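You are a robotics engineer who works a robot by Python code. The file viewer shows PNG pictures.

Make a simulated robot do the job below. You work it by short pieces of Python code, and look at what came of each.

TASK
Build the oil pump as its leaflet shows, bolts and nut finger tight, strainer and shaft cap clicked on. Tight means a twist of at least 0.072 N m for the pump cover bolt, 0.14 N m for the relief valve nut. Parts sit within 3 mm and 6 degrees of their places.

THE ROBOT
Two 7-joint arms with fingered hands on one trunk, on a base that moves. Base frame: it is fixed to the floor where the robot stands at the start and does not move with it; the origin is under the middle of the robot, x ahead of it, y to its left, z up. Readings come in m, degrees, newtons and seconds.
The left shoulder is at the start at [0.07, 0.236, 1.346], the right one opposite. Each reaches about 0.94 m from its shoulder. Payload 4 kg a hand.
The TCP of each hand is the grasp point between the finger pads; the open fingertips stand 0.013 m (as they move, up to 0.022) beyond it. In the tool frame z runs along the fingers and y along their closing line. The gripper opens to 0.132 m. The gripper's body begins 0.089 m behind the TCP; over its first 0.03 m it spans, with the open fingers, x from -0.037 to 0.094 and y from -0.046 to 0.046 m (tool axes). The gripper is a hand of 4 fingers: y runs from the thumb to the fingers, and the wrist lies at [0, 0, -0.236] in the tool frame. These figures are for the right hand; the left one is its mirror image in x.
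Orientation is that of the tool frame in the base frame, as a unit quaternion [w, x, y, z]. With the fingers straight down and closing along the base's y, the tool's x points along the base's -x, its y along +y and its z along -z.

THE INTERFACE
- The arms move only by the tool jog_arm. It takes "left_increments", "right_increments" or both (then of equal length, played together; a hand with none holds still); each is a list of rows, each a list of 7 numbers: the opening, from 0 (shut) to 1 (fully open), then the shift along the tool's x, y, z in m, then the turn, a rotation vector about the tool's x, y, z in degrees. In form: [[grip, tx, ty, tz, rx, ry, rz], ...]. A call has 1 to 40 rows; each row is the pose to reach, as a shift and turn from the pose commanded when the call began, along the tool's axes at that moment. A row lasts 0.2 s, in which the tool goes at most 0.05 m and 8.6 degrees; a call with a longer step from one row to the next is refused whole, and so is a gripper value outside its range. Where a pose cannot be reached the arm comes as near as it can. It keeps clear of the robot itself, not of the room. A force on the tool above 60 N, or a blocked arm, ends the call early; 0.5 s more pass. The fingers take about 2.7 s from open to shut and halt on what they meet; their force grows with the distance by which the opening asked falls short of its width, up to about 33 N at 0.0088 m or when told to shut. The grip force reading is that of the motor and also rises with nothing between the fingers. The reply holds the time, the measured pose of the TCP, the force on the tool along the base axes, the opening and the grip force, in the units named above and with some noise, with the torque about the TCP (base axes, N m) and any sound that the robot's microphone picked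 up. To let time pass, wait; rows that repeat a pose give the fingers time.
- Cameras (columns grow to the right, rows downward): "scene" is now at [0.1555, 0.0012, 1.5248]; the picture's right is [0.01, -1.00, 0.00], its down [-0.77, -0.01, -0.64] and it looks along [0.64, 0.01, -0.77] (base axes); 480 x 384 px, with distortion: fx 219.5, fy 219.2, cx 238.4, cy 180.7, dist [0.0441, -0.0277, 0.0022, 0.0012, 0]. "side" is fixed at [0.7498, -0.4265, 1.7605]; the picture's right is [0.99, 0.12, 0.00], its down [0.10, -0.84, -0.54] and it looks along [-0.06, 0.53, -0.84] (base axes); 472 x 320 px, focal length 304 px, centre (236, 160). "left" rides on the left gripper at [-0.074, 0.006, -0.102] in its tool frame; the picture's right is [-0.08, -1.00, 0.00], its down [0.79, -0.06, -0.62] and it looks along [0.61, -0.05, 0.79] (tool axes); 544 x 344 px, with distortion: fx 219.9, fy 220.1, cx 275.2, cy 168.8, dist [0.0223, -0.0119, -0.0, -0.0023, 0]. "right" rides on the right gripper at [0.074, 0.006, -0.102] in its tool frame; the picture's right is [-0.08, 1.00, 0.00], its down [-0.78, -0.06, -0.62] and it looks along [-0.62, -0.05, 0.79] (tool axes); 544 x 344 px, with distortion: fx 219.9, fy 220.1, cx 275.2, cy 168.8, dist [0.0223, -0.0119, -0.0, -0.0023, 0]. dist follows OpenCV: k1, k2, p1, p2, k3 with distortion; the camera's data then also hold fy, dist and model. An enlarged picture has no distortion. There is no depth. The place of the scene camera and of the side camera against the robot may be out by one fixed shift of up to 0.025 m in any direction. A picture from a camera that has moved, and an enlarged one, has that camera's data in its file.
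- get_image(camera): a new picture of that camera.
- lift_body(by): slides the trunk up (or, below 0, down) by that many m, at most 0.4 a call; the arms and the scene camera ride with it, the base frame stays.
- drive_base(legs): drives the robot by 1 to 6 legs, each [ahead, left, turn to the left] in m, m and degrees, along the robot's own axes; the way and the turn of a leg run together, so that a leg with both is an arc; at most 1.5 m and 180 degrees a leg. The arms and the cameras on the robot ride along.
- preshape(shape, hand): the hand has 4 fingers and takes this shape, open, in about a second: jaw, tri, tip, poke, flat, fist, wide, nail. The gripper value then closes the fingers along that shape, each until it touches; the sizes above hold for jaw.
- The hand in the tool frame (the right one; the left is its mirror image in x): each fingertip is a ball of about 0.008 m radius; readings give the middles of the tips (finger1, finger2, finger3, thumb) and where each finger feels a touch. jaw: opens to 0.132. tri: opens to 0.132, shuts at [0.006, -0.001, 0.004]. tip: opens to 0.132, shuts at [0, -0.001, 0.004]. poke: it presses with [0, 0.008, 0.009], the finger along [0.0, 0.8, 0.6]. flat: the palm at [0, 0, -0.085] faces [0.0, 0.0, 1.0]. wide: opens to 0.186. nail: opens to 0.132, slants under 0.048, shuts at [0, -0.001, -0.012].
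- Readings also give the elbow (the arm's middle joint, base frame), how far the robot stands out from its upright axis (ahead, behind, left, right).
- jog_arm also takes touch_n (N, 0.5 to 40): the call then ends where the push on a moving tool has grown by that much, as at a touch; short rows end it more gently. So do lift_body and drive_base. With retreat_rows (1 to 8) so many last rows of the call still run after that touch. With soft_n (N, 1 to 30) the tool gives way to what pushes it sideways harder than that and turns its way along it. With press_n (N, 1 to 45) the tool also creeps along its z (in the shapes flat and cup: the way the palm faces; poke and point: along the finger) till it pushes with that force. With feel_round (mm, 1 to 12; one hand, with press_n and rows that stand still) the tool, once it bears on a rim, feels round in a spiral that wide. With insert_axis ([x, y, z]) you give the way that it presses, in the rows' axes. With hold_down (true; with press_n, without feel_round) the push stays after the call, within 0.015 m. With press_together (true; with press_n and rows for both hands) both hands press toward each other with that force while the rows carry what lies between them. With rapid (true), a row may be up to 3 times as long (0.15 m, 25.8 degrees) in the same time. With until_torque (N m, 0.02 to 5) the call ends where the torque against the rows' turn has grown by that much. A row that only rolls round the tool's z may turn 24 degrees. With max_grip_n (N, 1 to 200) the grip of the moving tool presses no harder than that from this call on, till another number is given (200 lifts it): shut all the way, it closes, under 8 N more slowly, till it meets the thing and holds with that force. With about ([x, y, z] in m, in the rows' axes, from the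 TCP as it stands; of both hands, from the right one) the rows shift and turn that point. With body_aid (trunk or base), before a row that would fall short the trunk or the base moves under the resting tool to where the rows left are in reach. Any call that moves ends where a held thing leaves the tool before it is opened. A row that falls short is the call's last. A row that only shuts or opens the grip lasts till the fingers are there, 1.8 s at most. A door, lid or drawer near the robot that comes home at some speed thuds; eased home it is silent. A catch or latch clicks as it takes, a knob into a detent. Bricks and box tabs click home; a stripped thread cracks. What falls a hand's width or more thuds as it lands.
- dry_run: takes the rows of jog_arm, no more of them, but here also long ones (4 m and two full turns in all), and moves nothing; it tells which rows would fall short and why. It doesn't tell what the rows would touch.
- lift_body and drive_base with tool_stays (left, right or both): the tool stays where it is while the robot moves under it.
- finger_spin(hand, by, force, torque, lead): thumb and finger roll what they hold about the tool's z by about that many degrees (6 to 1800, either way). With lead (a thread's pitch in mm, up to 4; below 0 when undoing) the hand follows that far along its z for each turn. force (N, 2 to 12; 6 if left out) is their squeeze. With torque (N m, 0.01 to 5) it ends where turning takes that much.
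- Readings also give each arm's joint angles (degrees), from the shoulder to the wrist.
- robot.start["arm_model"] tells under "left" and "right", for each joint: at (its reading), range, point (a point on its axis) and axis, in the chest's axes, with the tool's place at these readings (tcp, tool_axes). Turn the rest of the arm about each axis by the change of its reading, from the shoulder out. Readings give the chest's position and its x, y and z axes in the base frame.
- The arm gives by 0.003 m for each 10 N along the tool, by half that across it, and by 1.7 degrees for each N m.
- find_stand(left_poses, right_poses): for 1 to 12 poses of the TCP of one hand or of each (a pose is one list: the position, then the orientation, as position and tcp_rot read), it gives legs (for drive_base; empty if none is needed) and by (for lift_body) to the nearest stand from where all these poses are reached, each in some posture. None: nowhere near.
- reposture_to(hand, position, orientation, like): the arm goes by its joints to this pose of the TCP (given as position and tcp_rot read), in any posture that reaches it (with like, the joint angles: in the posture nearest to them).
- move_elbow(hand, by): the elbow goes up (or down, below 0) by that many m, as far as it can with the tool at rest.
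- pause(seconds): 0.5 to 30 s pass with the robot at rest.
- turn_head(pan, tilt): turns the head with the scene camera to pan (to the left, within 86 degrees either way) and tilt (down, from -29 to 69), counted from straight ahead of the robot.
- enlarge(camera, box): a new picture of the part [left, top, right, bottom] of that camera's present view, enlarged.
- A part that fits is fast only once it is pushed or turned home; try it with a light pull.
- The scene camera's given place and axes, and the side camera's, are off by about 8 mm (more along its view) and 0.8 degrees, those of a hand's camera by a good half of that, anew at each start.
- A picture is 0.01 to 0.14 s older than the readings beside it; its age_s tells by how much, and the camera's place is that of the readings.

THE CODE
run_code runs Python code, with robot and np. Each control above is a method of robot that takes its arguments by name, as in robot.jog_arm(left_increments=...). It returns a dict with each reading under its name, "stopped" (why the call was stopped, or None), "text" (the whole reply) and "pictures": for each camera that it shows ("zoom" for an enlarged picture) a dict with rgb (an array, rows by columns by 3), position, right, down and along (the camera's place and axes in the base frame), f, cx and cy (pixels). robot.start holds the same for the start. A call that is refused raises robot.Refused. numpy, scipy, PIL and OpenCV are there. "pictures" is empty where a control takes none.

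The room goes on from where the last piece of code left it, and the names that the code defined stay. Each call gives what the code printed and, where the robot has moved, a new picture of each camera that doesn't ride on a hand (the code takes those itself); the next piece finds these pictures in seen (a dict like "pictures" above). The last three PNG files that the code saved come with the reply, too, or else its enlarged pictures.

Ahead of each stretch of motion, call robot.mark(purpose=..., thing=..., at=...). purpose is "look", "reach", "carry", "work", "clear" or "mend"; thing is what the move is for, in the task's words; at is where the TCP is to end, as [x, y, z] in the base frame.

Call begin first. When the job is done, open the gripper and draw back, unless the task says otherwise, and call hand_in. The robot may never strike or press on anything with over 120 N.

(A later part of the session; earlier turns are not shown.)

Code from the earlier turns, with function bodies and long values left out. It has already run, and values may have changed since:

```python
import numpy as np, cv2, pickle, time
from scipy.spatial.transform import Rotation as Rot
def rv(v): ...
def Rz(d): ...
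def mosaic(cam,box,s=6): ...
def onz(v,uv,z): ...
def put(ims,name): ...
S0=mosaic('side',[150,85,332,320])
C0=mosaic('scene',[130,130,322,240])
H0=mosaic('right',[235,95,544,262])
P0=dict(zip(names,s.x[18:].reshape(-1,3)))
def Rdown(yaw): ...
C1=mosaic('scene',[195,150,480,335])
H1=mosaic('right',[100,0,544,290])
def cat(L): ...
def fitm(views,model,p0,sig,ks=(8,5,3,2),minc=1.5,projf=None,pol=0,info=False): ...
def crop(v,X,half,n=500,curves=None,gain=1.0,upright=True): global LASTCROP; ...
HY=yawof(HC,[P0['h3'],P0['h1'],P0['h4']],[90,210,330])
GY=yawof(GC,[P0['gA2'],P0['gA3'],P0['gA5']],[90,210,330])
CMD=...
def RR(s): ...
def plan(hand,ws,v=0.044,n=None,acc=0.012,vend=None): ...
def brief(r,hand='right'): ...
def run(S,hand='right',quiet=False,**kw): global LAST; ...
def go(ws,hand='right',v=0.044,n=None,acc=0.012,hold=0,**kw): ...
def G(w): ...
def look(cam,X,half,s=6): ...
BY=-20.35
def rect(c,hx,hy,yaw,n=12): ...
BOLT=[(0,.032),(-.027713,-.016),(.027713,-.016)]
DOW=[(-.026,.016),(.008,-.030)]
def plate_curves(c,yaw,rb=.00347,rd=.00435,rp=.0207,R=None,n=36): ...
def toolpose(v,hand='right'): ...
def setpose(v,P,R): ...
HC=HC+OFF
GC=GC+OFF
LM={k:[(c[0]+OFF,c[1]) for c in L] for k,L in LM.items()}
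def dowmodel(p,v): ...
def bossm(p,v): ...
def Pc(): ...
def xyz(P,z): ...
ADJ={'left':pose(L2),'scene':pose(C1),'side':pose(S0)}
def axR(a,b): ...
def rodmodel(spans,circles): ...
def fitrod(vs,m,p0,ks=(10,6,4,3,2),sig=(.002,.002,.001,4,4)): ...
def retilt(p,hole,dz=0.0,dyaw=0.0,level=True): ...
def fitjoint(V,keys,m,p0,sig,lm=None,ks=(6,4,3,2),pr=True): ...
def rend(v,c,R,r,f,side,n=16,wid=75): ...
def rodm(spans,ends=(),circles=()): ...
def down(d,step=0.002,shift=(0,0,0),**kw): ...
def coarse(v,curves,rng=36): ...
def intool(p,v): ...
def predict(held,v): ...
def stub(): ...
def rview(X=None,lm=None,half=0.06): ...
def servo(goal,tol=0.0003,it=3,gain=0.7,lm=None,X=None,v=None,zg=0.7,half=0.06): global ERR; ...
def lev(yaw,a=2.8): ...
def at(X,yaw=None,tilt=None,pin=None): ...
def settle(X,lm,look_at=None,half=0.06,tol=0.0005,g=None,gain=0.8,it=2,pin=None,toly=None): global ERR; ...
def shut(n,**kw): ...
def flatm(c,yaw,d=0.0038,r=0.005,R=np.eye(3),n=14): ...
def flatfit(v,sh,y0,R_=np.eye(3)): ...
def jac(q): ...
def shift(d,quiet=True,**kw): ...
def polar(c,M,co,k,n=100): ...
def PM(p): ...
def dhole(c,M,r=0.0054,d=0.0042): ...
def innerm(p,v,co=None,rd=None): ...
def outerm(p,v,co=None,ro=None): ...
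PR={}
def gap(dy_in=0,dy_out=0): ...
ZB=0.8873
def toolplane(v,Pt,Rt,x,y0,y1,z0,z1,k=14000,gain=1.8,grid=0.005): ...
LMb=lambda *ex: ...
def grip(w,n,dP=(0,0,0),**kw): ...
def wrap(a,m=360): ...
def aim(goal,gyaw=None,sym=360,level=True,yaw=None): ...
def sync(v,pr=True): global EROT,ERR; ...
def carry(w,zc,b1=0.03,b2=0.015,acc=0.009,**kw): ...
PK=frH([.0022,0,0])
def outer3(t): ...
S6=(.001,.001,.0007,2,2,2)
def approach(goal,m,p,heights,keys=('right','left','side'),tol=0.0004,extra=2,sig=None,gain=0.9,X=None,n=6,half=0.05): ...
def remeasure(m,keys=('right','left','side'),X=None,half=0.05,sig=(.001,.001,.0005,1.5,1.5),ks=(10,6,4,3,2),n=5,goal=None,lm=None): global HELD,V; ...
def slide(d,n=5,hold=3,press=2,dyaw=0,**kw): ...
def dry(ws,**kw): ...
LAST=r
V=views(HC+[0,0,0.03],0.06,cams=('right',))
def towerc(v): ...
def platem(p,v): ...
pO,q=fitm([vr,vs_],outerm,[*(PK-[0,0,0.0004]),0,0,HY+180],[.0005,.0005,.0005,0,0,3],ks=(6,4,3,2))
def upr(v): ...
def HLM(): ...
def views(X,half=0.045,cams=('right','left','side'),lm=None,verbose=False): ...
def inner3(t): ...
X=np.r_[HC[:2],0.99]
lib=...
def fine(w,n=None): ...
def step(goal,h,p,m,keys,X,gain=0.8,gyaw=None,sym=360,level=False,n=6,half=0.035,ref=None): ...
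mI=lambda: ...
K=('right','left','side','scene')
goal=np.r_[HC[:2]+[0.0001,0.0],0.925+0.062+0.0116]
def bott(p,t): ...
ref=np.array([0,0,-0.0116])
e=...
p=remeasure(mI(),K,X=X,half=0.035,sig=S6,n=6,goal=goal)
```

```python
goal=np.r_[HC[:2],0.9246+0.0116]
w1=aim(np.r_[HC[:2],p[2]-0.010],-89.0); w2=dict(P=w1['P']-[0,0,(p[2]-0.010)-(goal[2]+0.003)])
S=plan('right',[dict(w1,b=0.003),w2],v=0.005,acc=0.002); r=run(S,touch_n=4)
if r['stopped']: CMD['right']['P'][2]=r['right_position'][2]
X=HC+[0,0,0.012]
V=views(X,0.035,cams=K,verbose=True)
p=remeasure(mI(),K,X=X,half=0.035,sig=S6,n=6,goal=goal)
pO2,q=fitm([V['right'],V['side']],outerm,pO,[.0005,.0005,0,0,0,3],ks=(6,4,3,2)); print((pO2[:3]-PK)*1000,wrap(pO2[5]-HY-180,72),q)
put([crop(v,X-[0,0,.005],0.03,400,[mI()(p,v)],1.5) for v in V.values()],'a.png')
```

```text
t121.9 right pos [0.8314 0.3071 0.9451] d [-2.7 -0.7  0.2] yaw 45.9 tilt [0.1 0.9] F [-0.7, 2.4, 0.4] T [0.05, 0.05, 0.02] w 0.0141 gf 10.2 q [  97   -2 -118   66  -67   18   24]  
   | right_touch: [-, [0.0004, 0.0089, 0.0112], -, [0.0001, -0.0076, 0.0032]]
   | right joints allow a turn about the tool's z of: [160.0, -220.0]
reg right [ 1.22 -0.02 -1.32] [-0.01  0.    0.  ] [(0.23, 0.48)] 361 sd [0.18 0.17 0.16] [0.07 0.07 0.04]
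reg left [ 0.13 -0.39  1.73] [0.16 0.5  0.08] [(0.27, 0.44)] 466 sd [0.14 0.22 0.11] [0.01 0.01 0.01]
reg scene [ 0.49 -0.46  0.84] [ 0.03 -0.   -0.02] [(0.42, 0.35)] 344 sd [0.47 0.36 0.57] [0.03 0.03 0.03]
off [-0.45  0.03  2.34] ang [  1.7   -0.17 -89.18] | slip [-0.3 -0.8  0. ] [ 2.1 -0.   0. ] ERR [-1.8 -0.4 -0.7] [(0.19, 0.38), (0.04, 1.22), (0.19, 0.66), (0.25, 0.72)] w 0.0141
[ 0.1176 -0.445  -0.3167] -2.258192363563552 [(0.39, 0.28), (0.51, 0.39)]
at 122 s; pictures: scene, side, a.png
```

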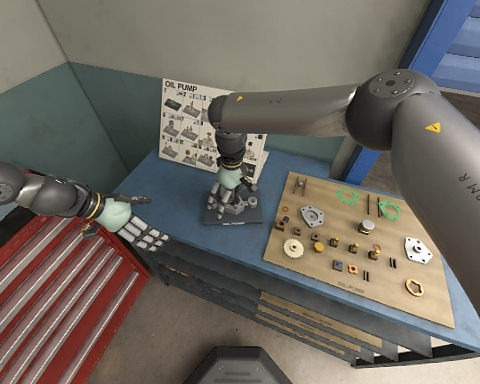

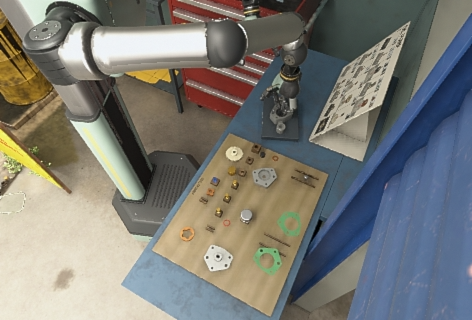

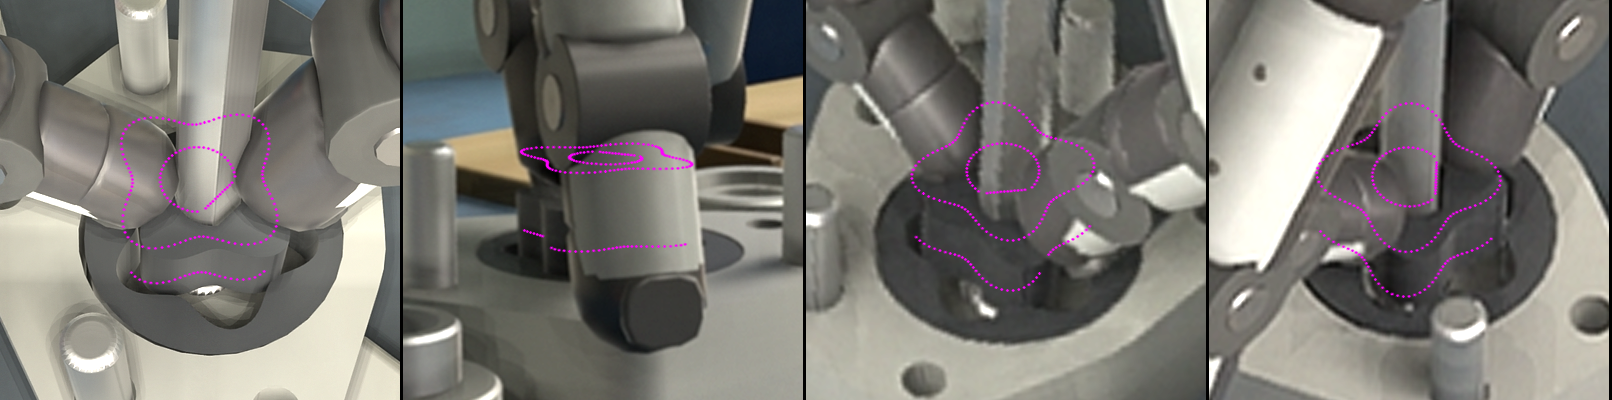

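```python
robot.mark(purpose='clear',thing='black inner rotor',at=list(xyz(Pc(),1.02)))
r=run([dict(CMD['right'],g=G(0.03))]*2)
V=views(X,0.035,cams=K); sync(V['right'])
best=None
for dz in (-0.0004,0.002,0.005):
    p_,q=fitm([V['right'],V['side'],V['scene']],innerm,[*(HC+[0,0,dz]),0,0,-89],[.0004,.0004,.001,2,2,3],ks=(8,6,4,3,2)); sc=sum(a for a,b in q)
    if best is None or sc>best[0]: best=(sc,p_,q)
_,pI,q=best; print((pI[:3]-HC)*1000,pI[3:],q)
put([crop(v,HC,0.03,400,[innerm(pI,v)],1.7) for v in V.values()],'a.png')
```

```text
t123.2 right pos [0.8311 0.3072 0.9456] d [-3.  -0.6  0.7] yaw 45.9 tilt [0.  0.9] F [0.1, -0.9, -0.3] T [0.0, 0.01, -0.01] w 0.031 gf 0.0 q [  97   -2 -118   66  -67   18   24]  
   | left_mean force: [-0.16, 0.03, 0.08]
   | right_mean force: [-0.48, 0.61, 0.12]
   | right joints allow a turn about the tool's z of: [160.0, -220.0]
reg right [ 1.99  0.44 -1.69] [-0.02 -0.    0.01] [(0.29, 0.47)] 360 sd [0.17 0.15 0.18] [0.06 0.07 0.05]
tool [0.8334 0.3069 0.943 ] ERR [-0.63 -0.88 -1.86] [-0.33  0.01 -0.03]
[ 0.0907  0.4033 -0.6623] [ -0.3922   0.1602 -90.1089] [(0.53, 0.43), (0.57, 0.43), (0.58, 0.33)]
at 123 s; pictures: scene, side, a.png
```

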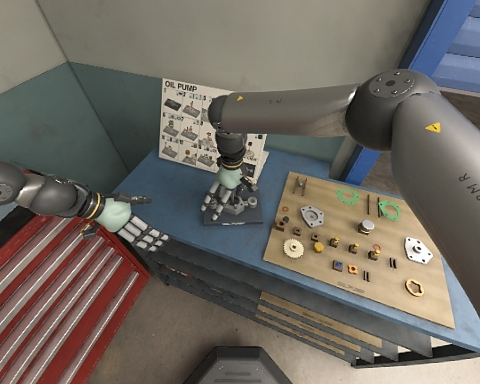

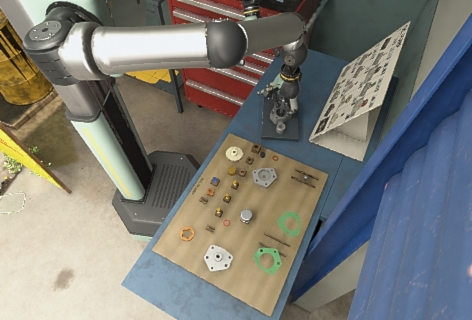

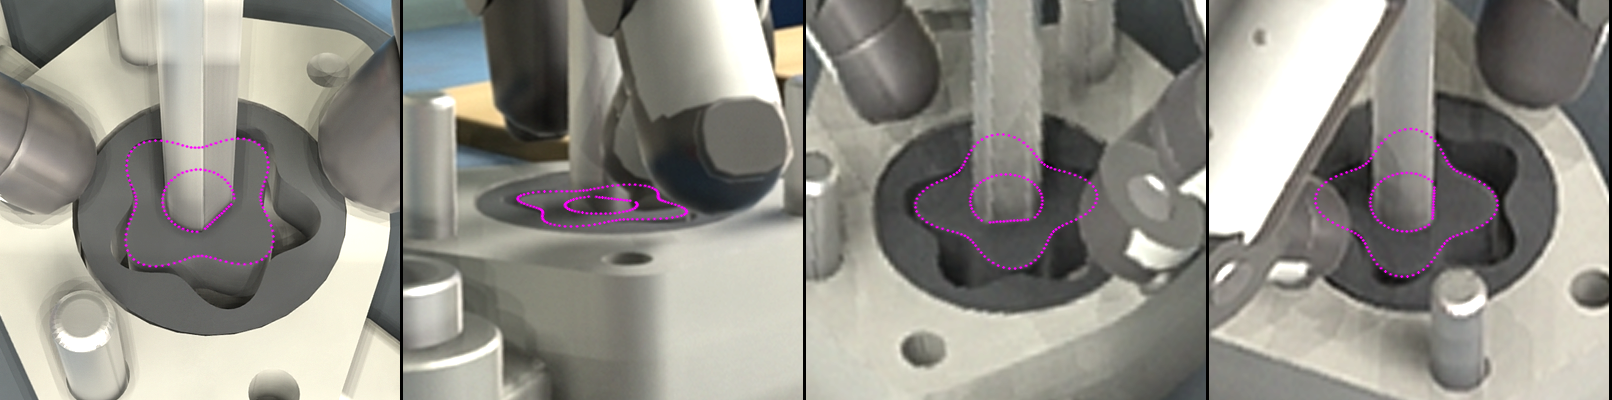

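```python
lib = r'''
def outline(c,M,rb=0.008,rd=0.008,rp=0.027,n=150):
    """convex hull of the corner circles"""
    cs=np.array(BOLT+DOW+[(.0022,0)]); rs=np.array([rb]*3+[rd]*2+[rp])
    a=np.linspace(0,2*np.pi,1441); N=np.stack([np.cos(a),np.sin(a)],1); i=(N@cs.T+rs).argmax(1); P=cs[i]+rs[i,None]*N
    s=np.r_[0,np.cumsum(np.linalg.norm(np.diff(P,axis=0),axis=1)+1e-9)]; t=np.linspace(0,s[-1],n,endpoint=False)
    Q=np.stack([np.interp(t,s,P[:,0]),np.interp(t,s,P[:,1]),0*t],1); an=np.interp(t,s,a); T=np.stack([-np.sin(an),np.cos(an),0*t],1)
    return np.asarray(c)+Q@M.T,T@M.T
def gasketm(p,v): return cat(plate_curves(p[:3],p[5],.0035,.0044,.02125,R=axR(p[3],p[4]),n=20)+[outline(p[:3],PM(p),*OUT)])
'''
open('lib18.py','w').write(lib); exec(lib)
p,q=fitm([S0,H0,C0],lambda p,v:outline(GC,Rz(GY),*p),[.008,.008,.027],[.001]*3,ks=(6,4,3,2)); OUT=p; print(OUT,q)
PR['gA']=np.r_[GC,0,0,GY]
pts=np.array([P0['gB%d'%i] for i in range(1,6)]); cB=(pts[1]+pts[2]+pts[4])/3
import itertools
best=None
for perm in itertools.permutations([1,2,4]):
  for pd in ([0,3],[3,0]):
    A=np.array([[*b,0] for b in BOLT+DOW]); B=pts[list(perm)+pd]; R_,e=Rot.align_vectors(B-B.mean(0),A-A.mean(0))
    if best is None or e<best[0]: best=(e,R_.as_matrix())
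e,R_=best; print('fit',e,R_[:,2]); k=np.cross([0,0,1],R_[:,2]); t=np.degrees(k); M=axR(t[0],t[1]).T@R_
PR['gB'],q=fitm([S0,C0,C1,H0],gasketm,[*cB,t[0],t[1],np.degrees(np.arctan2(M[1,0],M[0,0]))],[.001,.001,.001,2,2,2],ks=(5,4,3,2)); print(PR['gB'],q)
def railm(p,v): return rect(p[:3],p[3],p[4],BY,14)
RL={}
for n,a,b,vs in (('A1',(850,552),(991,610),[S0,H1,C0]),('A2',(870,507),(1010,564),[S0,H1,C0]),('B1',(686,890),(841,964),[S0,H0,C1]),('B2',(658,948),(815,1023),[S0,H0,C1])):
    A=onz(S0,a,ZB+0.008); B=onz(S0,b,ZB+0.008); RL[n],q=fitm(vs,railm,[*(A+B)/2,np.linalg.norm(A-B)/2,.0017],[.001,.001,.002,.001,.0003],ks=(5,4,3,2)); print(n,RL[n],q)
put([crop(H0,GC,0.05,450,[gasketm(PR['gA'],0)]),crop(H0,cB,0.06,450,[gasketm(PR['gB'],0),railm(RL['B1'],0),railm(RL['B2'],0)]),crop(C1,cB,0.06,450,[gasketm(PR['gB'],0),railm(RL['B1'],0),railm(RL['B2'],0)])],'a.png')
```

```text
[0.0085 0.0084 0.027 ] [(0.89, 0.1), (0.91, 0.11), (0.86, 0.16)]
fit 0.0007911827420818943 [-0.0591 -0.1178  0.9913]
[   0.8216   -0.2112    0.8921    6.6903   -3.5339 -156.3633] [(0.8, 0.32), (0.86, 0.14), (0.86, 0.14), (0.8, 0.16)]
A1 [0.9175 0.047  0.8944 0.0412 0.0014] [(0.66, 0.31), (0.25, 0.92), (0.41, 0.18)]
A2 [0.9285 0.0767 0.8938 0.0412 0.0016] [(0.7, 0.1), (0.29, 0.63), (0.36, 0.1)]
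B1 [ 0.8444 -0.1491  0.8949  0.0411  0.0018] [(0.82, 0.19), (0.64, 0.34), (0.8, 0.2)]
B2 [ 0.8334 -0.1788  0.8949  0.041   0.0017] [(0.73, 0.18), (0.62, 0.31), (0.71, 0.22)]
at 123 s; pictures: a.png
```

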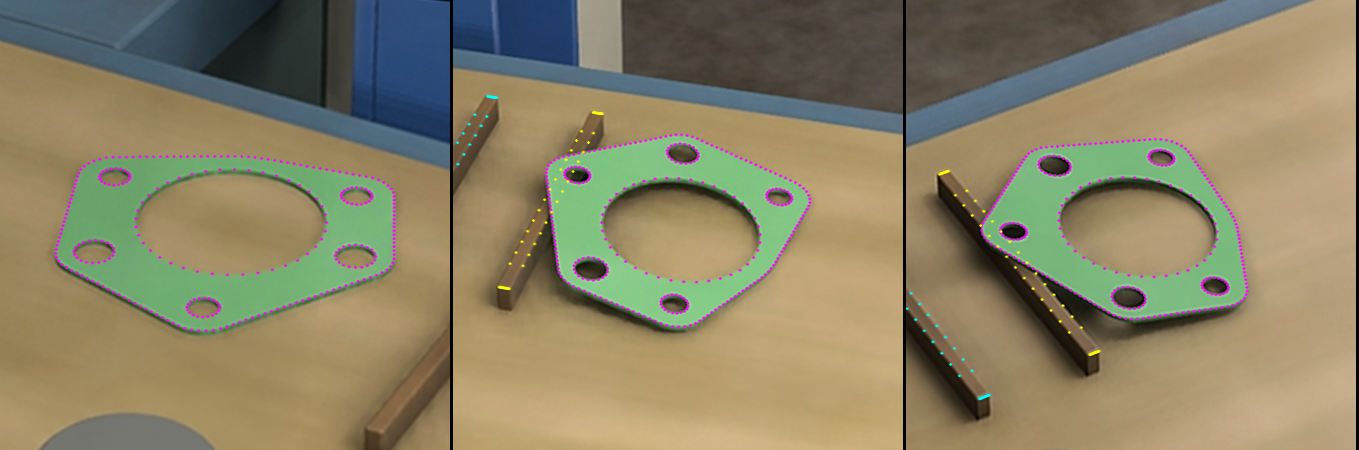

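```python
lib = r'''
_mosaic=mosaic
def steady(cam='right'):
    a=None
    for i in range(6):
        b=robot.get_image(camera=cam)['pictures'][cam]; k=np.r_[b['position'],b['along'],b['age_s']]
        if a is not None and np.allclose(a,k,atol=1e-6): return i
        a=k; time.sleep(0.5)
    return -1
def gtool(p,ang,flip=False,side=0.002):
    """tool axes and pinch middle for a plate p, closing along ang (deg, plate axes)"""
    M=PM(p); y=M@[np.cos(np.radians(ang)),np.sin(np.radians(ang)),0]*(-1 if flip else 1); z=-M[:,2]; R=np.array([np.cross(y,z),y,z]).T
    yaw=np.degrees(np.arctan2(-y[0],y[1])); tilt=np.degrees(Rot.from_matrix(R@Rdown(yaw).T).as_rotvec())
    n=np.array([np.cos(np.radians(ang)),np.sin(np.radians(ang)),0]); o=outline([0,0,0],np.eye(3),*OUT,n=600)[0]; t=np.array([n[1],-n[0],0])
    k=np.abs(o@t-side)<0.0004; s=o[k]@n
    return yaw,tilt,p[:3]+M@(n*(s.max()+s.min())/2+t*side),s.max()-s.min()
'''
open('lib19.py','w').write(lib); exec(lib)
LM['gB']=[gasketm(PR['gB'],0)]; LM['gA']=[gasketm(PR['gA'],0)]; LM['rails']=[railm(RL[k],0) for k in ('B1','B2')]
yw,tlt,Xg,wd=gtool(PR['gB'],123.5,True); print(yw,tlt,Xg,wd)
r=go(dict(P=xyz(Pc(),1.015),tilt=[0,0,0]),quiet=True)
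ERR=np.array([-0.001,-0.0006,-0.0007]); NAIL=np.array([0,-0.0008,0.002])
T=at(Xg+[0,0,0.018],yw,tlt,NAIL)
robot.mark(purpose='reach',thing='gasket',at=list(T-[0,0,0.02]))
r=robot.preshape(shape='nail',hand='right'); CMD['right']['g']=1.0
S=dry([dict(P=xyz(T,0.97),yaw=yw,tilt=tlt,g=G(0.076),b=0.05),dict(P=T)],acc=0.008); r=run(S); print(r['right_fingertips'],steady())
lmg=LM['gB']+LM['rails']+LM['gA']+LM['cover']
V=views(Xg+[0,0,0.01],0.06,cams=K,lm=lmg); sync(V['right'])
put([crop(v,Xg+[0,0,.012],0.07,450,gain=1.3) for v in (V['left'],V['side'],V['scene'])],'a.png')
Pt,Rt=toolpose(V['right']); put(toolplane(V['right'],Pt,Rt,0.0,-0.085,0.085,-0.05,0.02,k=8000),'b.png')
```

```text
57.18015097464809 [ 6.6917 -3.5314 -0.0434] [ 0.8197 -0.2123  0.8919] 0.07315543854133741
19 every row is in reach
t130.5 right pos [ 0.8178 -0.2122  0.9115] d [-2.1 -0.7 -1.1] yaw 57.2 tilt [ 6.7 -3.4] F [0.7, 0.0, 0.3] T [-0.02, 0.01, 0.01] w 0.0766 gf 0.0 q [  96   57 -123   67  -60   20  -44]  
   | right joints allow a turn about the tool's z of: [230.0, -140.0]
[[0.0233, 0.1024, -0.0131], [-0.0003, 0.0461, 0.0049], [-0.0228, 0.1024, -0.0119], [0.0002, -0.0478, 0.004]] 1
reg right [-2.37 -0.45 -0.59] [ 0.02 -0.09  0.05] [(0.67, 0.21)] 692 sd [0.07 0.05 0.06] [0.02 0.03 0.01]
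tool [ 0.8173 -0.2141  0.9103] ERR [-2.62 -2.61 -2.24] [0.17 0.05 0.21]
at 131 s; pictures: scene, side, a.png, b.png
```

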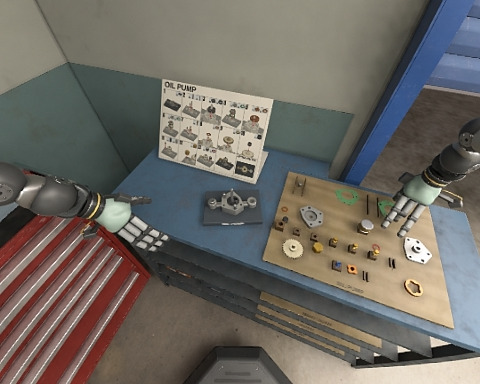

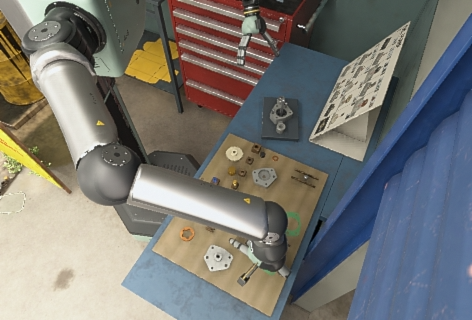

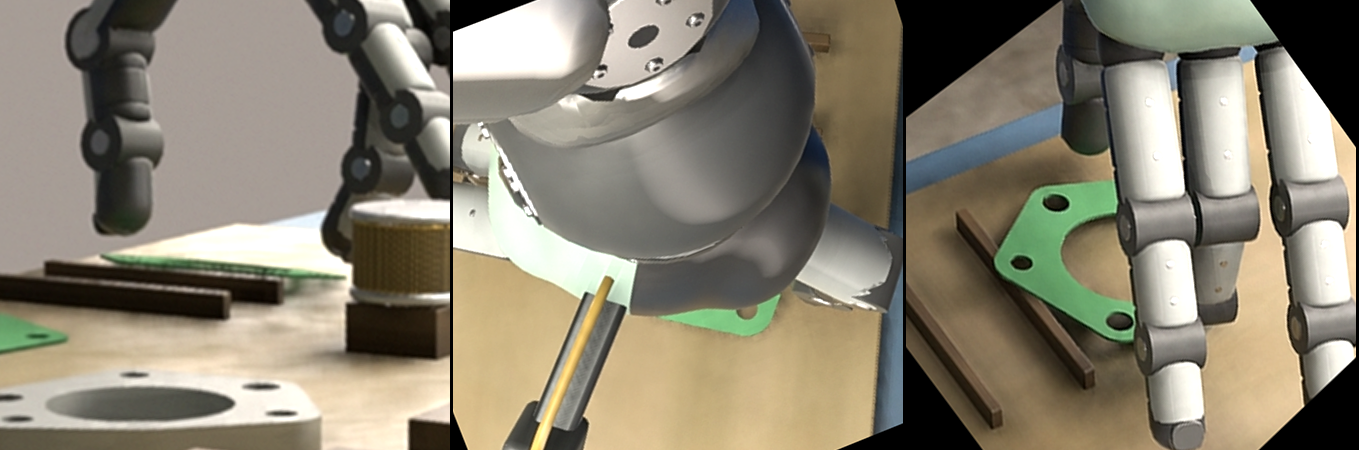

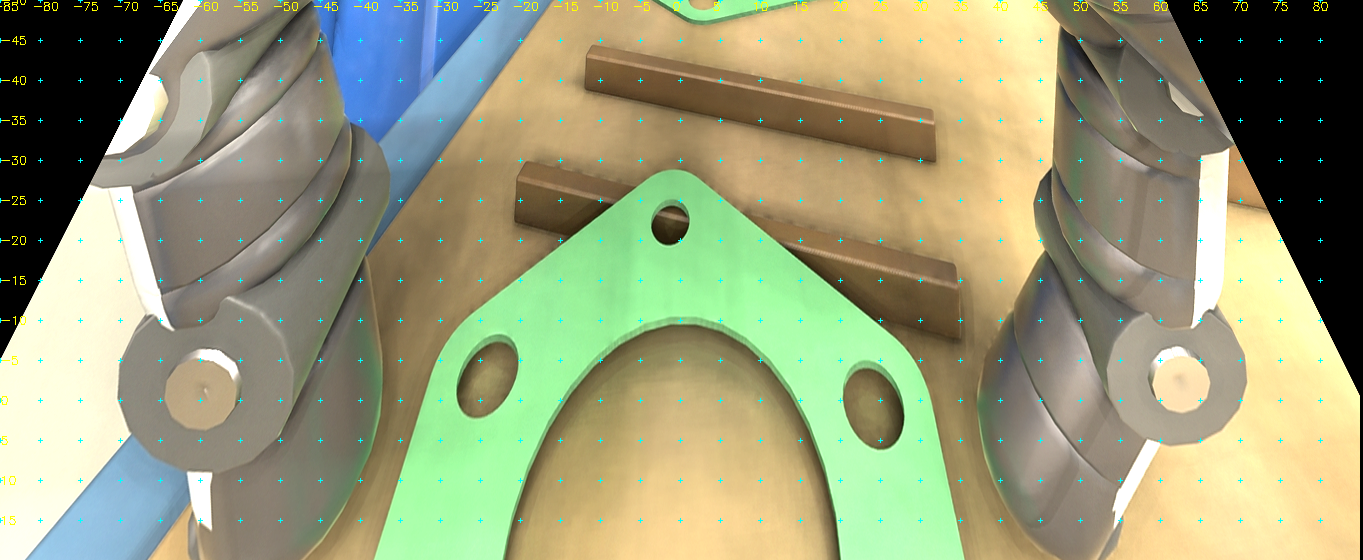

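```python
yw,tlt,Xg,wd=gtool(PR['gB'],123.5,True,side=-0.006); print(Xg,wd)
Rg=rv(np.radians(tlt))@Rdown(yw)
# ball middles lie at tool z 0.0045; they are to pass through the gasket's edge line, 9.3 mm over the board
PB=np.array([0,-0.0003,0.0045])
Xc=Xg-Rg[:,2]*((ZB+0.0093+0.002-Xg[2])/-Rg[2,2]); print(Xc)
v=settle(Xc,lmg,[Xg],0.06,pin=PB,g=G(0.079),it=1,tol=0.001,toly=0.001)
Pt,Rt=toolpose(v); print('ball middles',Pt+np.array(LAST['right_fingertips'])[[1,3]]@Rt.T,LAST['right_grip_width'])
vl=look('left',Xg,0.06); setpose(vl,*ADJ['left'])
put([crop(w,Xg+[0,0,0.003],0.06,600,gain=1.2) for w in (v,vl)],'a.png')
```

```text
[ 0.824  -0.2057  0.8929] 0.0736734511818666
[ 0.8237 -0.2063  0.8986]
 ERR [-2.31 -1.49 -1.73] [(0.63, 0.33)]
 left over (tool) mm [-0.7  -0.53  0.59]
ball middles [[ 0.783  -0.1814  0.8989]
 [ 0.8627 -0.2325  0.8988]] 0.0776
at 132 s; pictures: scene, side, a.png
```

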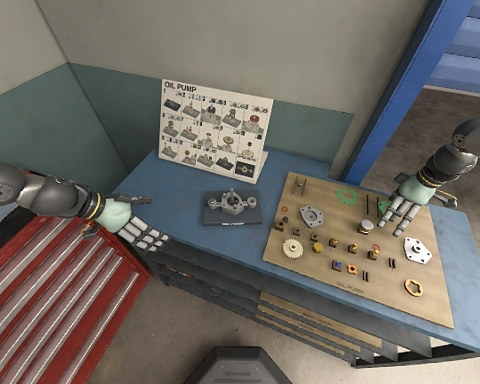

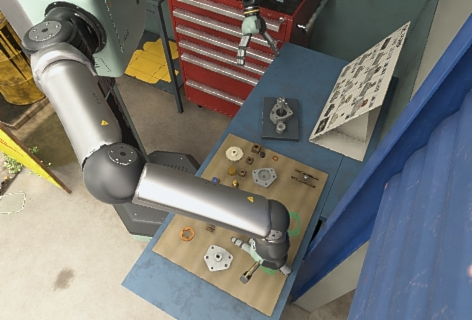

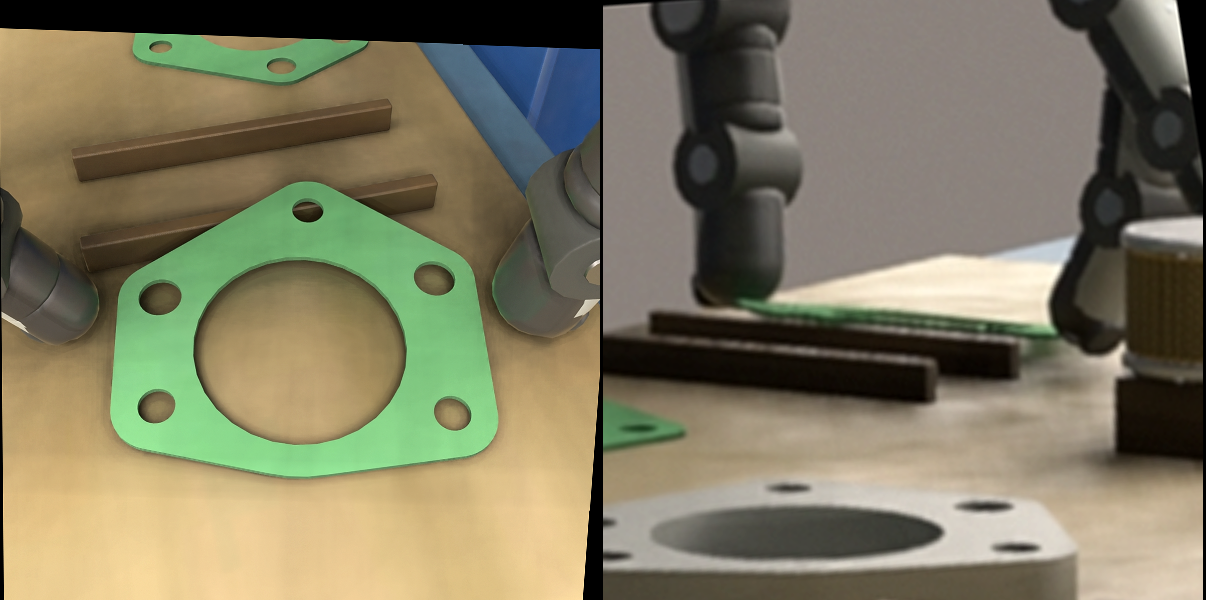

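```python
s=CMD['right']; R_=RR(s); s1=dict(s,P=s['P']+R_@[-0.0005,-0.0003,0.002])
r=run([s1,s1,s1,s1],press_n=3); print(np.array(r['right_fingertips'])*1000)
r=run([dict(s1,g=G(0.066))],press_n=3,max_grip_n=5); print(np.array(r['right_fingertips'])*1000); steady()
v=rview([Xg],LM['rails']+LM['gA']+LM['cover'],0.07); print(v['q']); sync(v)
p,q=fitm([v],gasketm,PR['gB'],[.001,.001,.0007,2,2,2],ks=(12,8,5,3,2)); print(p,q); HELD=intool(p,v); print(HELD[0]*1000,HELD[1][:,2])
vl=look('left',Xg,0.06); setpose(vl,*ADJ['left'])
put([crop(w,Xg+[0,0,0.003],0.06,600,[gasketm(p,0)] if w is v else [],gain=1.2) for w in (v,vl)],'a.png')
```

```text
t132.8 right pos [ 0.8234 -0.207   0.9018] d [-1.8 -1.9 -1.6] yaw 57.3 tilt [ 6.5 -3.6] F [-1.1, -0.2, 3.2] T [-0.11, -0.13, -0.05] w 0.0781 gf 0.1 q [  94   55 -123   66  -58   19  -42]  
   | left_mean force: [0.23, 0.24, -0.1]
   | right_mean force: [-1.31, -0.6, 3.29]
   | right_touch: [-, [0.0045, 0.0487, 0.0141], -, [0.0058, -0.054, 0.0129]]
   | right joints allow a turn about the tool's z of: [230.0, -140.0]
[[ 23.3 102.4 -13.1]
 [  0.2  46.8   5.4]
 [-22.8 102.4 -11.9]
 [  0.2 -47.8   4. ]]
t133.5 right pos [ 0.8242 -0.205   0.9016] d [-1.   0.1 -1.8] yaw 57.4 tilt [ 6.7 -3.4] F [0.5, 0.2, 0.4] T [0.0, 0.0, 0.03] w 0.0682 gf 4.8 q [  94   55 -123   65  -58   20  -43]  
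   | right_touch: [-, -, -, [-0.0005, -0.0372, 0.007]]
   | right joints allow a turn about the tool's z of: [230.0, -140.0]
[[ 23.3 102.4 -13.1]
 [  0.3  40.9   2. ]
 [-22.8 102.4 -11.9]
 [  0.4 -43.5   1. ]]
[(0.7, 0.18)]
tool [ 0.8236 -0.2067  0.9003] ERR [-1.62 -1.61 -3.08] [ 0.02 -0.01  0.09]
[   0.8219   -0.2114    0.8923    6.3562   -4.8494 -156.5051] [(0.68, 0.15)]
[ 5.8994 -1.2196  7.3147] [ 0.0071  0.0227 -0.9997]
at 134 s; pictures: scene, side, a.png
```

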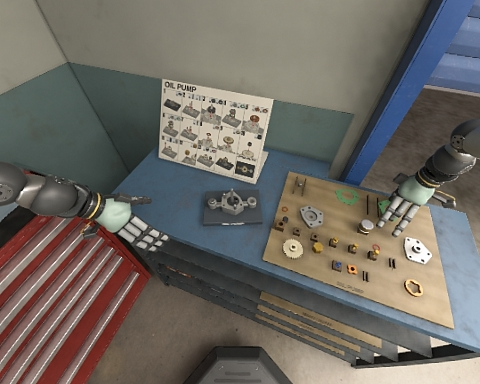

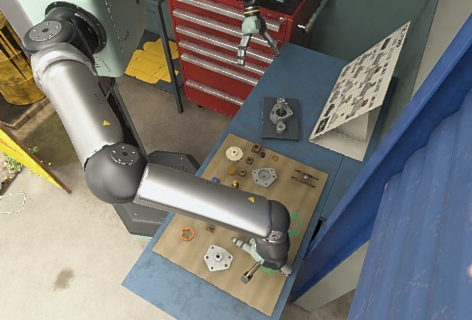

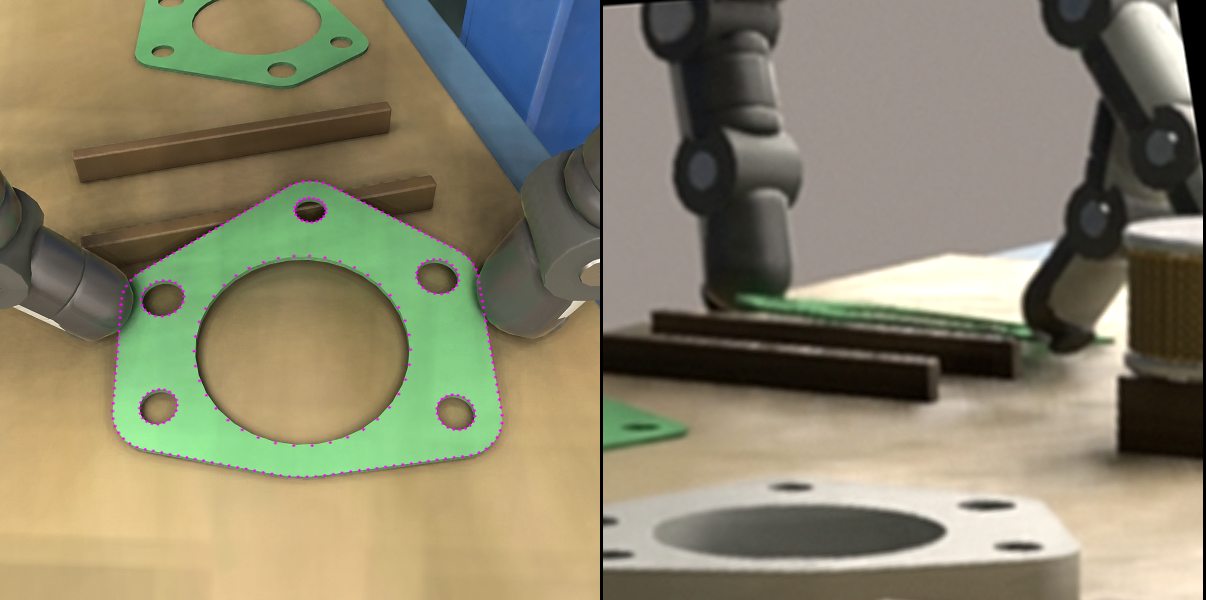

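```python
CMD['right']['P']=toolpose(v)[0]-np.array([-0.0016,-0.0012,-0.001])
robot.mark(purpose='carry',thing='gasket',at=list(HC+[0,0,0.01]))
r=go(dict(P=Pc()+[0,0,0.010]),acc=0.002); print(np.array(r['right_fingertips'])*1000); steady()
v=rview([Xg],LM['rails']+LM['gA']+LM['cover'],0.07); print(v['q']); sync(v)
p1=predict(HELD,v); p,q=fitm([v],gasketm,p1,[.001,.001,.001,3,3,2],ks=(14,8,5,3,2)); print(p,q,(p-p1)[:3]*1000,(p-p1)[3:])
vl=look('left',Xg,0.06); setpose(vl,*ADJ['left'])
put([crop(w,Xg+[0,0,0.008],0.06,600,[gasketm(p,0)] if w is v else [],gain=1.2) for w in (v,vl)],'a.png')
```

```text
t134.7 right pos [ 0.8233 -0.2063  0.9056] d [-1.9 -0.8 -5.7] yaw 57.4 tilt [ 6.8 -3.3] F [0.0, 1.2, 0.5] T [0.0, -0.01, -0.03] w 0.0653 gf 0.0 q [  95   55 -123   66  -59   20  -43] STOP: stopped in row 4 (right hand): the held thing left the tool; the commanded pose is now the measured one
   | right joints allow a turn about the tool's z of: [230.0, -140.0]
   | stopped in row 4 (right hand): the held thing left the tool; the commanded pose is now the measured one
[[ 22.7 101.2 -11.3]
 [  0.1  41.5   1.5]
 [-22.8 102.4 -11.9]
 [  0.7 -41.6   0.6]]
[(0.65, 0.21)]
tool [ 0.8228 -0.2065  0.9042] ERR [-2.43 -1.   -7.11] [0.16 0.06 0.17]
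[   0.8202   -0.2118    0.896     6.9056   -2.4066 -155.355 ] [(0.15, 0.24)] [-0.862  -0.6091 -0.1349] [0.4077 2.3646 1.0795]
at 135 s; pictures: scene, side, a.png
```

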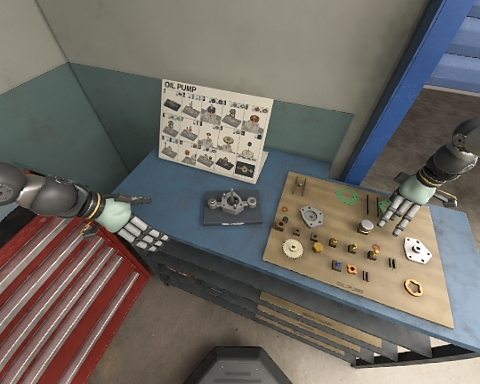

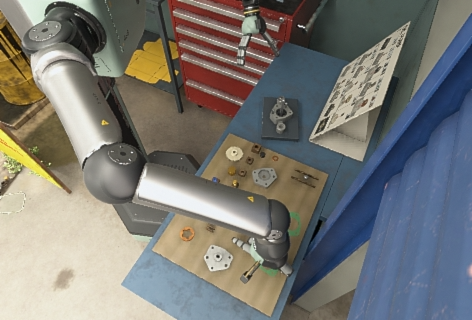

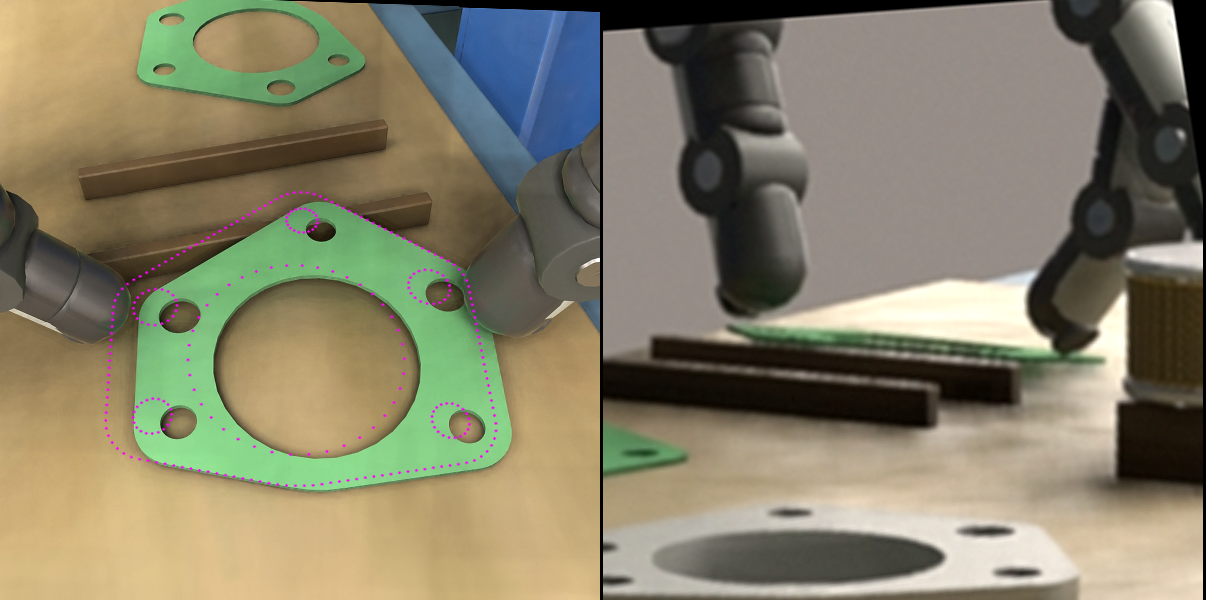

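```python
CMD['right']['P']=toolpose(v)[0]-np.array([-0.001,-0.0007,-0.0008]); sync(v)
best=None
for d in (0.002,0.004):
    p0_=PR['gB'].copy(); p0_[:2]+=d*np.array([0.84,-0.54])
    p_,q=fitm([v],gasketm,p0_,[.002,.002,.0005,1,1,3],ks=(20,14,8,5,3,2))
    if best is None or q[0][0]>best[0]: best=(q[0][0],p_)
PR['gB']=best[1]; print(best); LM['gB']=[gasketm(PR['gB'],0)]; lmg=LM['gB']+LM['rails']+LM['gA']+LM['cover']
yw,tlt,Xg,wd=gtool(PR['gB'],123.5,True,side=-0.007); print(yw,tlt,Xg,wd)
Rg=rv(np.radians(tlt))@Rdown(yw); Xc=Xg-Rg[:,2]*((ZB+0.0093+0.002-Xg[2])/-Rg[2,2])
robot.mark(purpose='mend',thing='gasket',at=list(at(Xc,yw,tlt,PB)))
r=robot.preshape(shape='tip',hand='right'); CMD['right']['g']=1.0; brief(r)
r=go(dict(P=at(Xc,yw,tlt,PB),yaw=yw,tilt=tlt,g=G(0.08)),n=6,acc=0.001,hold=1); steady()
v=rview([Xg],lmg,0.07); print(v['q']); sync(v); print('left over',(at(Xc,pin=PB)-Pc())@RR(CMD['right'])*1000)
put([crop(v,Xg+[0,0,0.003],0.06,600,LM['gB'],gain=1.2)],'a.png')
```

```text
tool [ 0.8228 -0.2065  0.9042] ERR [-1.  -0.7 -0.8] [0.16 0.06 0.17]
(0.7, array([   0.8243,   -0.2131,    0.8917,    6.6047,   -3.4486, -155.8869]))
57.653556935855306 [ 6.606  -3.4462 -0.0404] [ 0.8273 -0.2068  0.8927] 0.07372278571905985
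t135.6 right pos [ 0.8233 -0.2063  0.9059] d [-0.5 -0.5  0.9] yaw 57.4 tilt [ 6.8 -3.3] F [0.7, -0.4, -0.8] T [0.0, 0.01, 0.01] w 0.1259 gf 0.1 q [  95   55 -123   66  -59   20  -43]  
t138.2 right pos [ 0.8273 -0.2088  0.9046] d [-0.1 -1.7  0.7] yaw 57.9 tilt [ 6.7 -3.2] F [0.3, 0.0, -0.4] T [0.01, -0.04, 0.0] w 0.0811 gf 0.1 q [  94   54 -123   64  -59   20  -44]  
   | right joints allow a turn about the tool's z of: [230.0, -140.0]
[(0.69, 0.15)]
tool [ 0.8258 -0.2075  0.9026] ERR [-1.56 -0.45 -1.27] [0.32 0.07 0.2 ]
left over [-0.1483 -0.6083 -0.463 ]
at 138 s; pictures: scene, side, a.png
```

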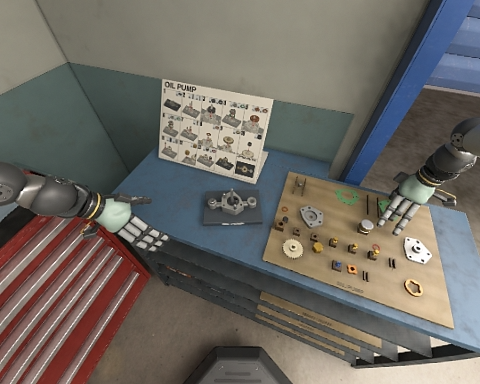

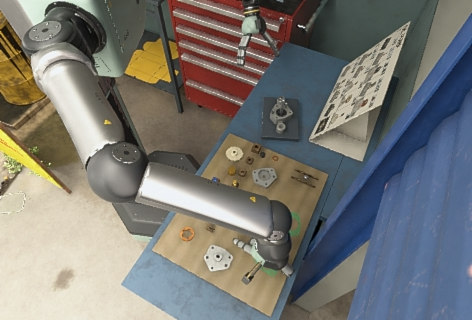

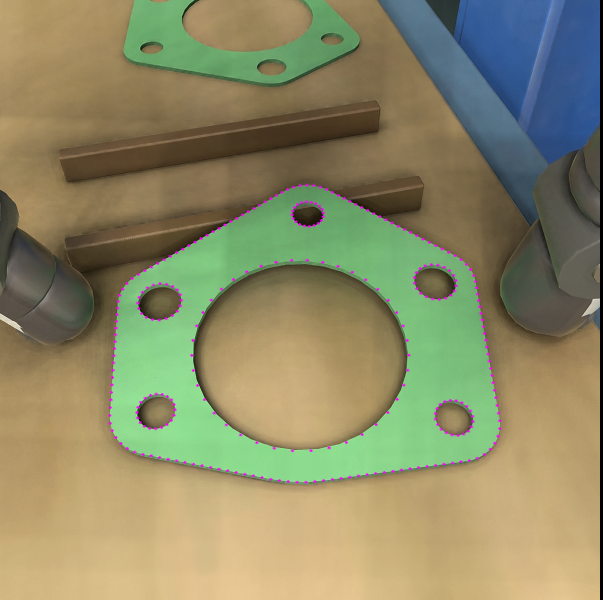

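```python
s=CMD['right']; R_=RR(s); s1=dict(s,P=s['P']+R_@[0,-0.0003,0.0015])
r=run([s1,s1,s1,s1],press_n=3,quiet=True)
r=run([dict(s1,g=G(0.067))],press_n=3,max_grip_n=5); print(np.array(r['right_fingertips'])*1000); steady()
lmg2=LM['rails']+LM['gA']+LM['cover']
v=rview([Xg],lmg2,0.07); print(v['q']); sync(v)
p,q=fitm([v],gasketm,PR['gB'],[.001,.001,.0007,2,2,2],ks=(20,12,8,5,3,2)); print(p,q); HELD=intool(p,v); print(HELD[0]*1000,HELD[1][:,2])
CMD['right']['P']=toolpose(v)[0]-np.array([-0.0015,-0.0007,-0.001])
robot.mark(purpose='carry',thing='gasket',at=list(HC+[0,0,0.01]))
r=go(dict(P=Pc()+[0,0,0.010]),acc=0.002); print(np.array(r['right_fingertips'])*1000); steady()
v=rview([Xg],lmg2,0.07); print(v['q']); sync(v)
p1=predict(HELD,v); p,q=fitm([v],gasketm,p1,[.001,.001,.001,3,3,2],ks=(14,8,5,3,2)); print(p,q,(p-p1)[:3]*1000,(p-p1)[3:])
vl=look('left',Xg,0.06); setpose(vl,*ADJ['left'])
put([crop(w,Xg+[0,0,0.008],0.06,550,[gasketm(p,0)] if w is v else [],gain=1.2) for w in (v,vl)],'a.png')
```

```text
t139.9 right pos [ 0.8294 -0.2067  0.9019] d [ 1.7  0.4 -0.5] yaw 57.9 tilt [ 6.6 -3.5] F [0.8, -1.6, 2.5] T [-0.08, -0.08, -0.01] w 0.0738 gf 0.1 q [  94   54 -123   64  -58   20  -44]  
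   | right_touch: [-, [0.0056, 0.044, 0.0138], -, [0.0062, -0.0529, 0.0133]]
   | right joints allow a turn about the tool's z of: [230.0, -140.0]
[[ 23.  100.   -9.9]
 [  0.1  43.1   4.8]
 [-23.4 101.  -10.7]
 [ -0.3 -48.    3.7]]
[(0.68, 0.23)]
tool [ 0.8272 -0.2076  0.9014] ERR [-0.55 -0.49 -0.98] [ 0.13 -0.23  0.09]
[   0.8251   -0.2141    0.892     6.1787   -4.5809 -156.5677] [(0.74, 0.18)]
[ 7.8006 -1.8309  8.3651] [ 0.0003  0.0186 -0.9998]
t141.4 right pos [ 0.828  -0.208   0.9099] d [-0.7 -1.1 -2.5] yaw 57.7 tilt [ 6.9 -3.3] F [0.1, -0.4, 0.1] T [0.01, -0.01, 0.03] w 0.0664 gf 0.1 q [  95   55 -123   64  -60   21  -44]  
   | right joints allow a turn about the tool's z of: [230.0, -140.0]
[[ 23.3 101.5 -12.5]
 [  0.7  41.6   5. ]
 [-23.   98.7  -9.1]
 [ -0.4 -42.9   3.4]]
[(0.62, 0.26)]
tool [ 0.8271 -0.208   0.9103] ERR [-1.58 -1.08 -2.12] [0.26 0.09 0.13]
[   0.8247   -0.2142    0.9011    4.3101   -3.3349 -157.8821] [(0.11, 0.22)] [-0.3193  0.2622  0.1931] [-2.0084  0.9197 -1.3337]
at 141 s; pictures: scene, side, a.png
```

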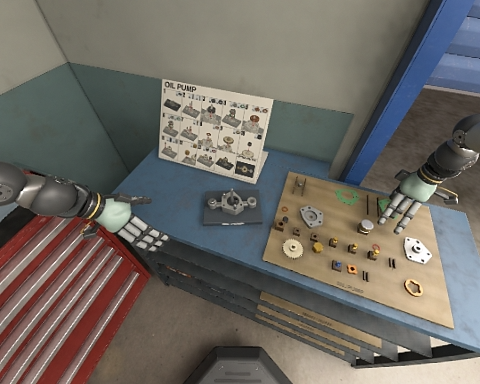

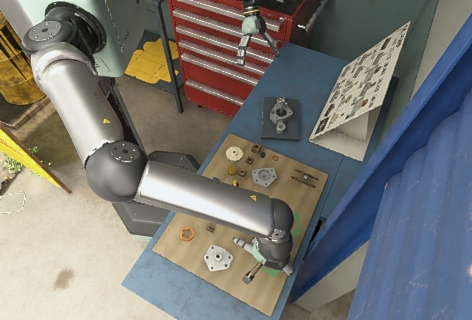

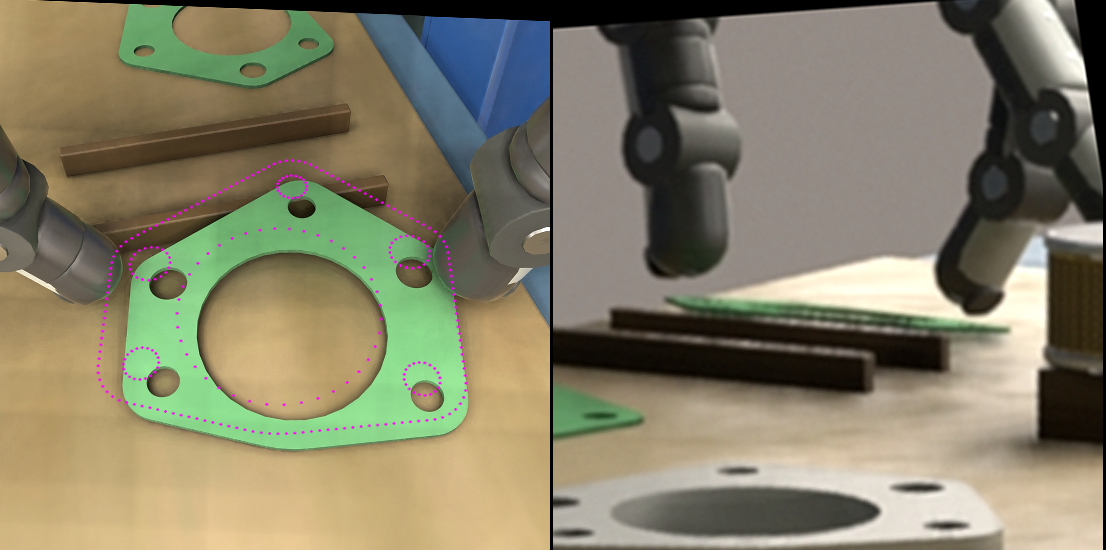

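```python
def refind(v,p0,m,offs=((0,0),(2,0),(-2,0),(0,2),(0,-2),(3,-2),(-3,2)),sig=(.002,.002,.0005,1,1,3),ks=(20,14,8,5,3,2)):
    best=None
    for o in offs:
        p_=np.array(p0,float); p_[:2]+=np.array(o)*0.001; p_,q=fitm(v if isinstance(v,list) else [v],m,p_,sig,ks=ks); sc=sum(a for a,b in q)
        if best is None or sc>best[0]: best=(sc,p_,q)
    print('found',best[1],best[2]); return best[1]
PR['gB']=refind(v,PR['gB'],gasketm); LM['gB']=[gasketm(PR['gB'],0)]; lmg=LM['gB']+lmg2
yw,tlt,Xg,wd=gtool(PR['gB'],123.5,True,side=-0.007); print(yw,tlt,Xg,wd)
Rg=rv(np.radians(tlt))@Rdown(yw); Xc=Xg-Rg[:,2]*((ZB+0.0093+0.0005-Xg[2])/-Rg[2,2])
robot.mark(purpose='mend',thing='gasket',at=list(at(Xc,yw,tlt,PB)))
ERR=np.array([-0.0012,-0.0007,-0.001])
T=at(Xc,yw,tlt,PB)
r=go([dict(P=xyz(T,Pc()[2]-0.001),yaw=yw,tilt=tlt,g=G(0.08),b=0.001),dict(P=T)],n=8,acc=0.001,hold=1); steady()
v=rview([Xg],lmg,0.07); print(v['q']); sync(v); print('left over',(at(Xc,pin=PB)-Pc())@RR(CMD['right'])*1000)
put([crop(v,Xg+[0,0,0.003],0.06,500,LM['gB'],gain=1.2)],'a.png')
```

```text
found [   0.8279   -0.2147    0.8921    6.5451   -3.4848 -157.2068] [(0.71, 0.14)]
56.340359473959914 [ 6.5465 -3.4821 -0.0471] [ 0.831  -0.2084  0.893 ] 0.07372278571905985
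t143.4 right pos [ 0.8315 -0.2098  0.9024] d [ 0.1 -1.3 -0.2] yaw 56.5 tilt [ 6.7 -3.3] F [-0.8, 0.1, 2.0] T [-0.05, -0.07, 0.02] w 0.0788 gf 0.0 q [  94   54 -122   62  -59   21  -43]  
   | right_touch: [-, -, -, [0.006, -0.0558, 0.0131]]
   | right joints allow a turn about the tool's z of: [230.0, -140.0]
[(0.66, 0.16)]
tool [ 0.8299 -0.2102  0.9016] ERR [-1.53 -1.7  -0.99] [0.2  0.03 0.21]
left over [-1.0068  0.2826  0.1449]
at 143 s; pictures: scene, side, a.png
```

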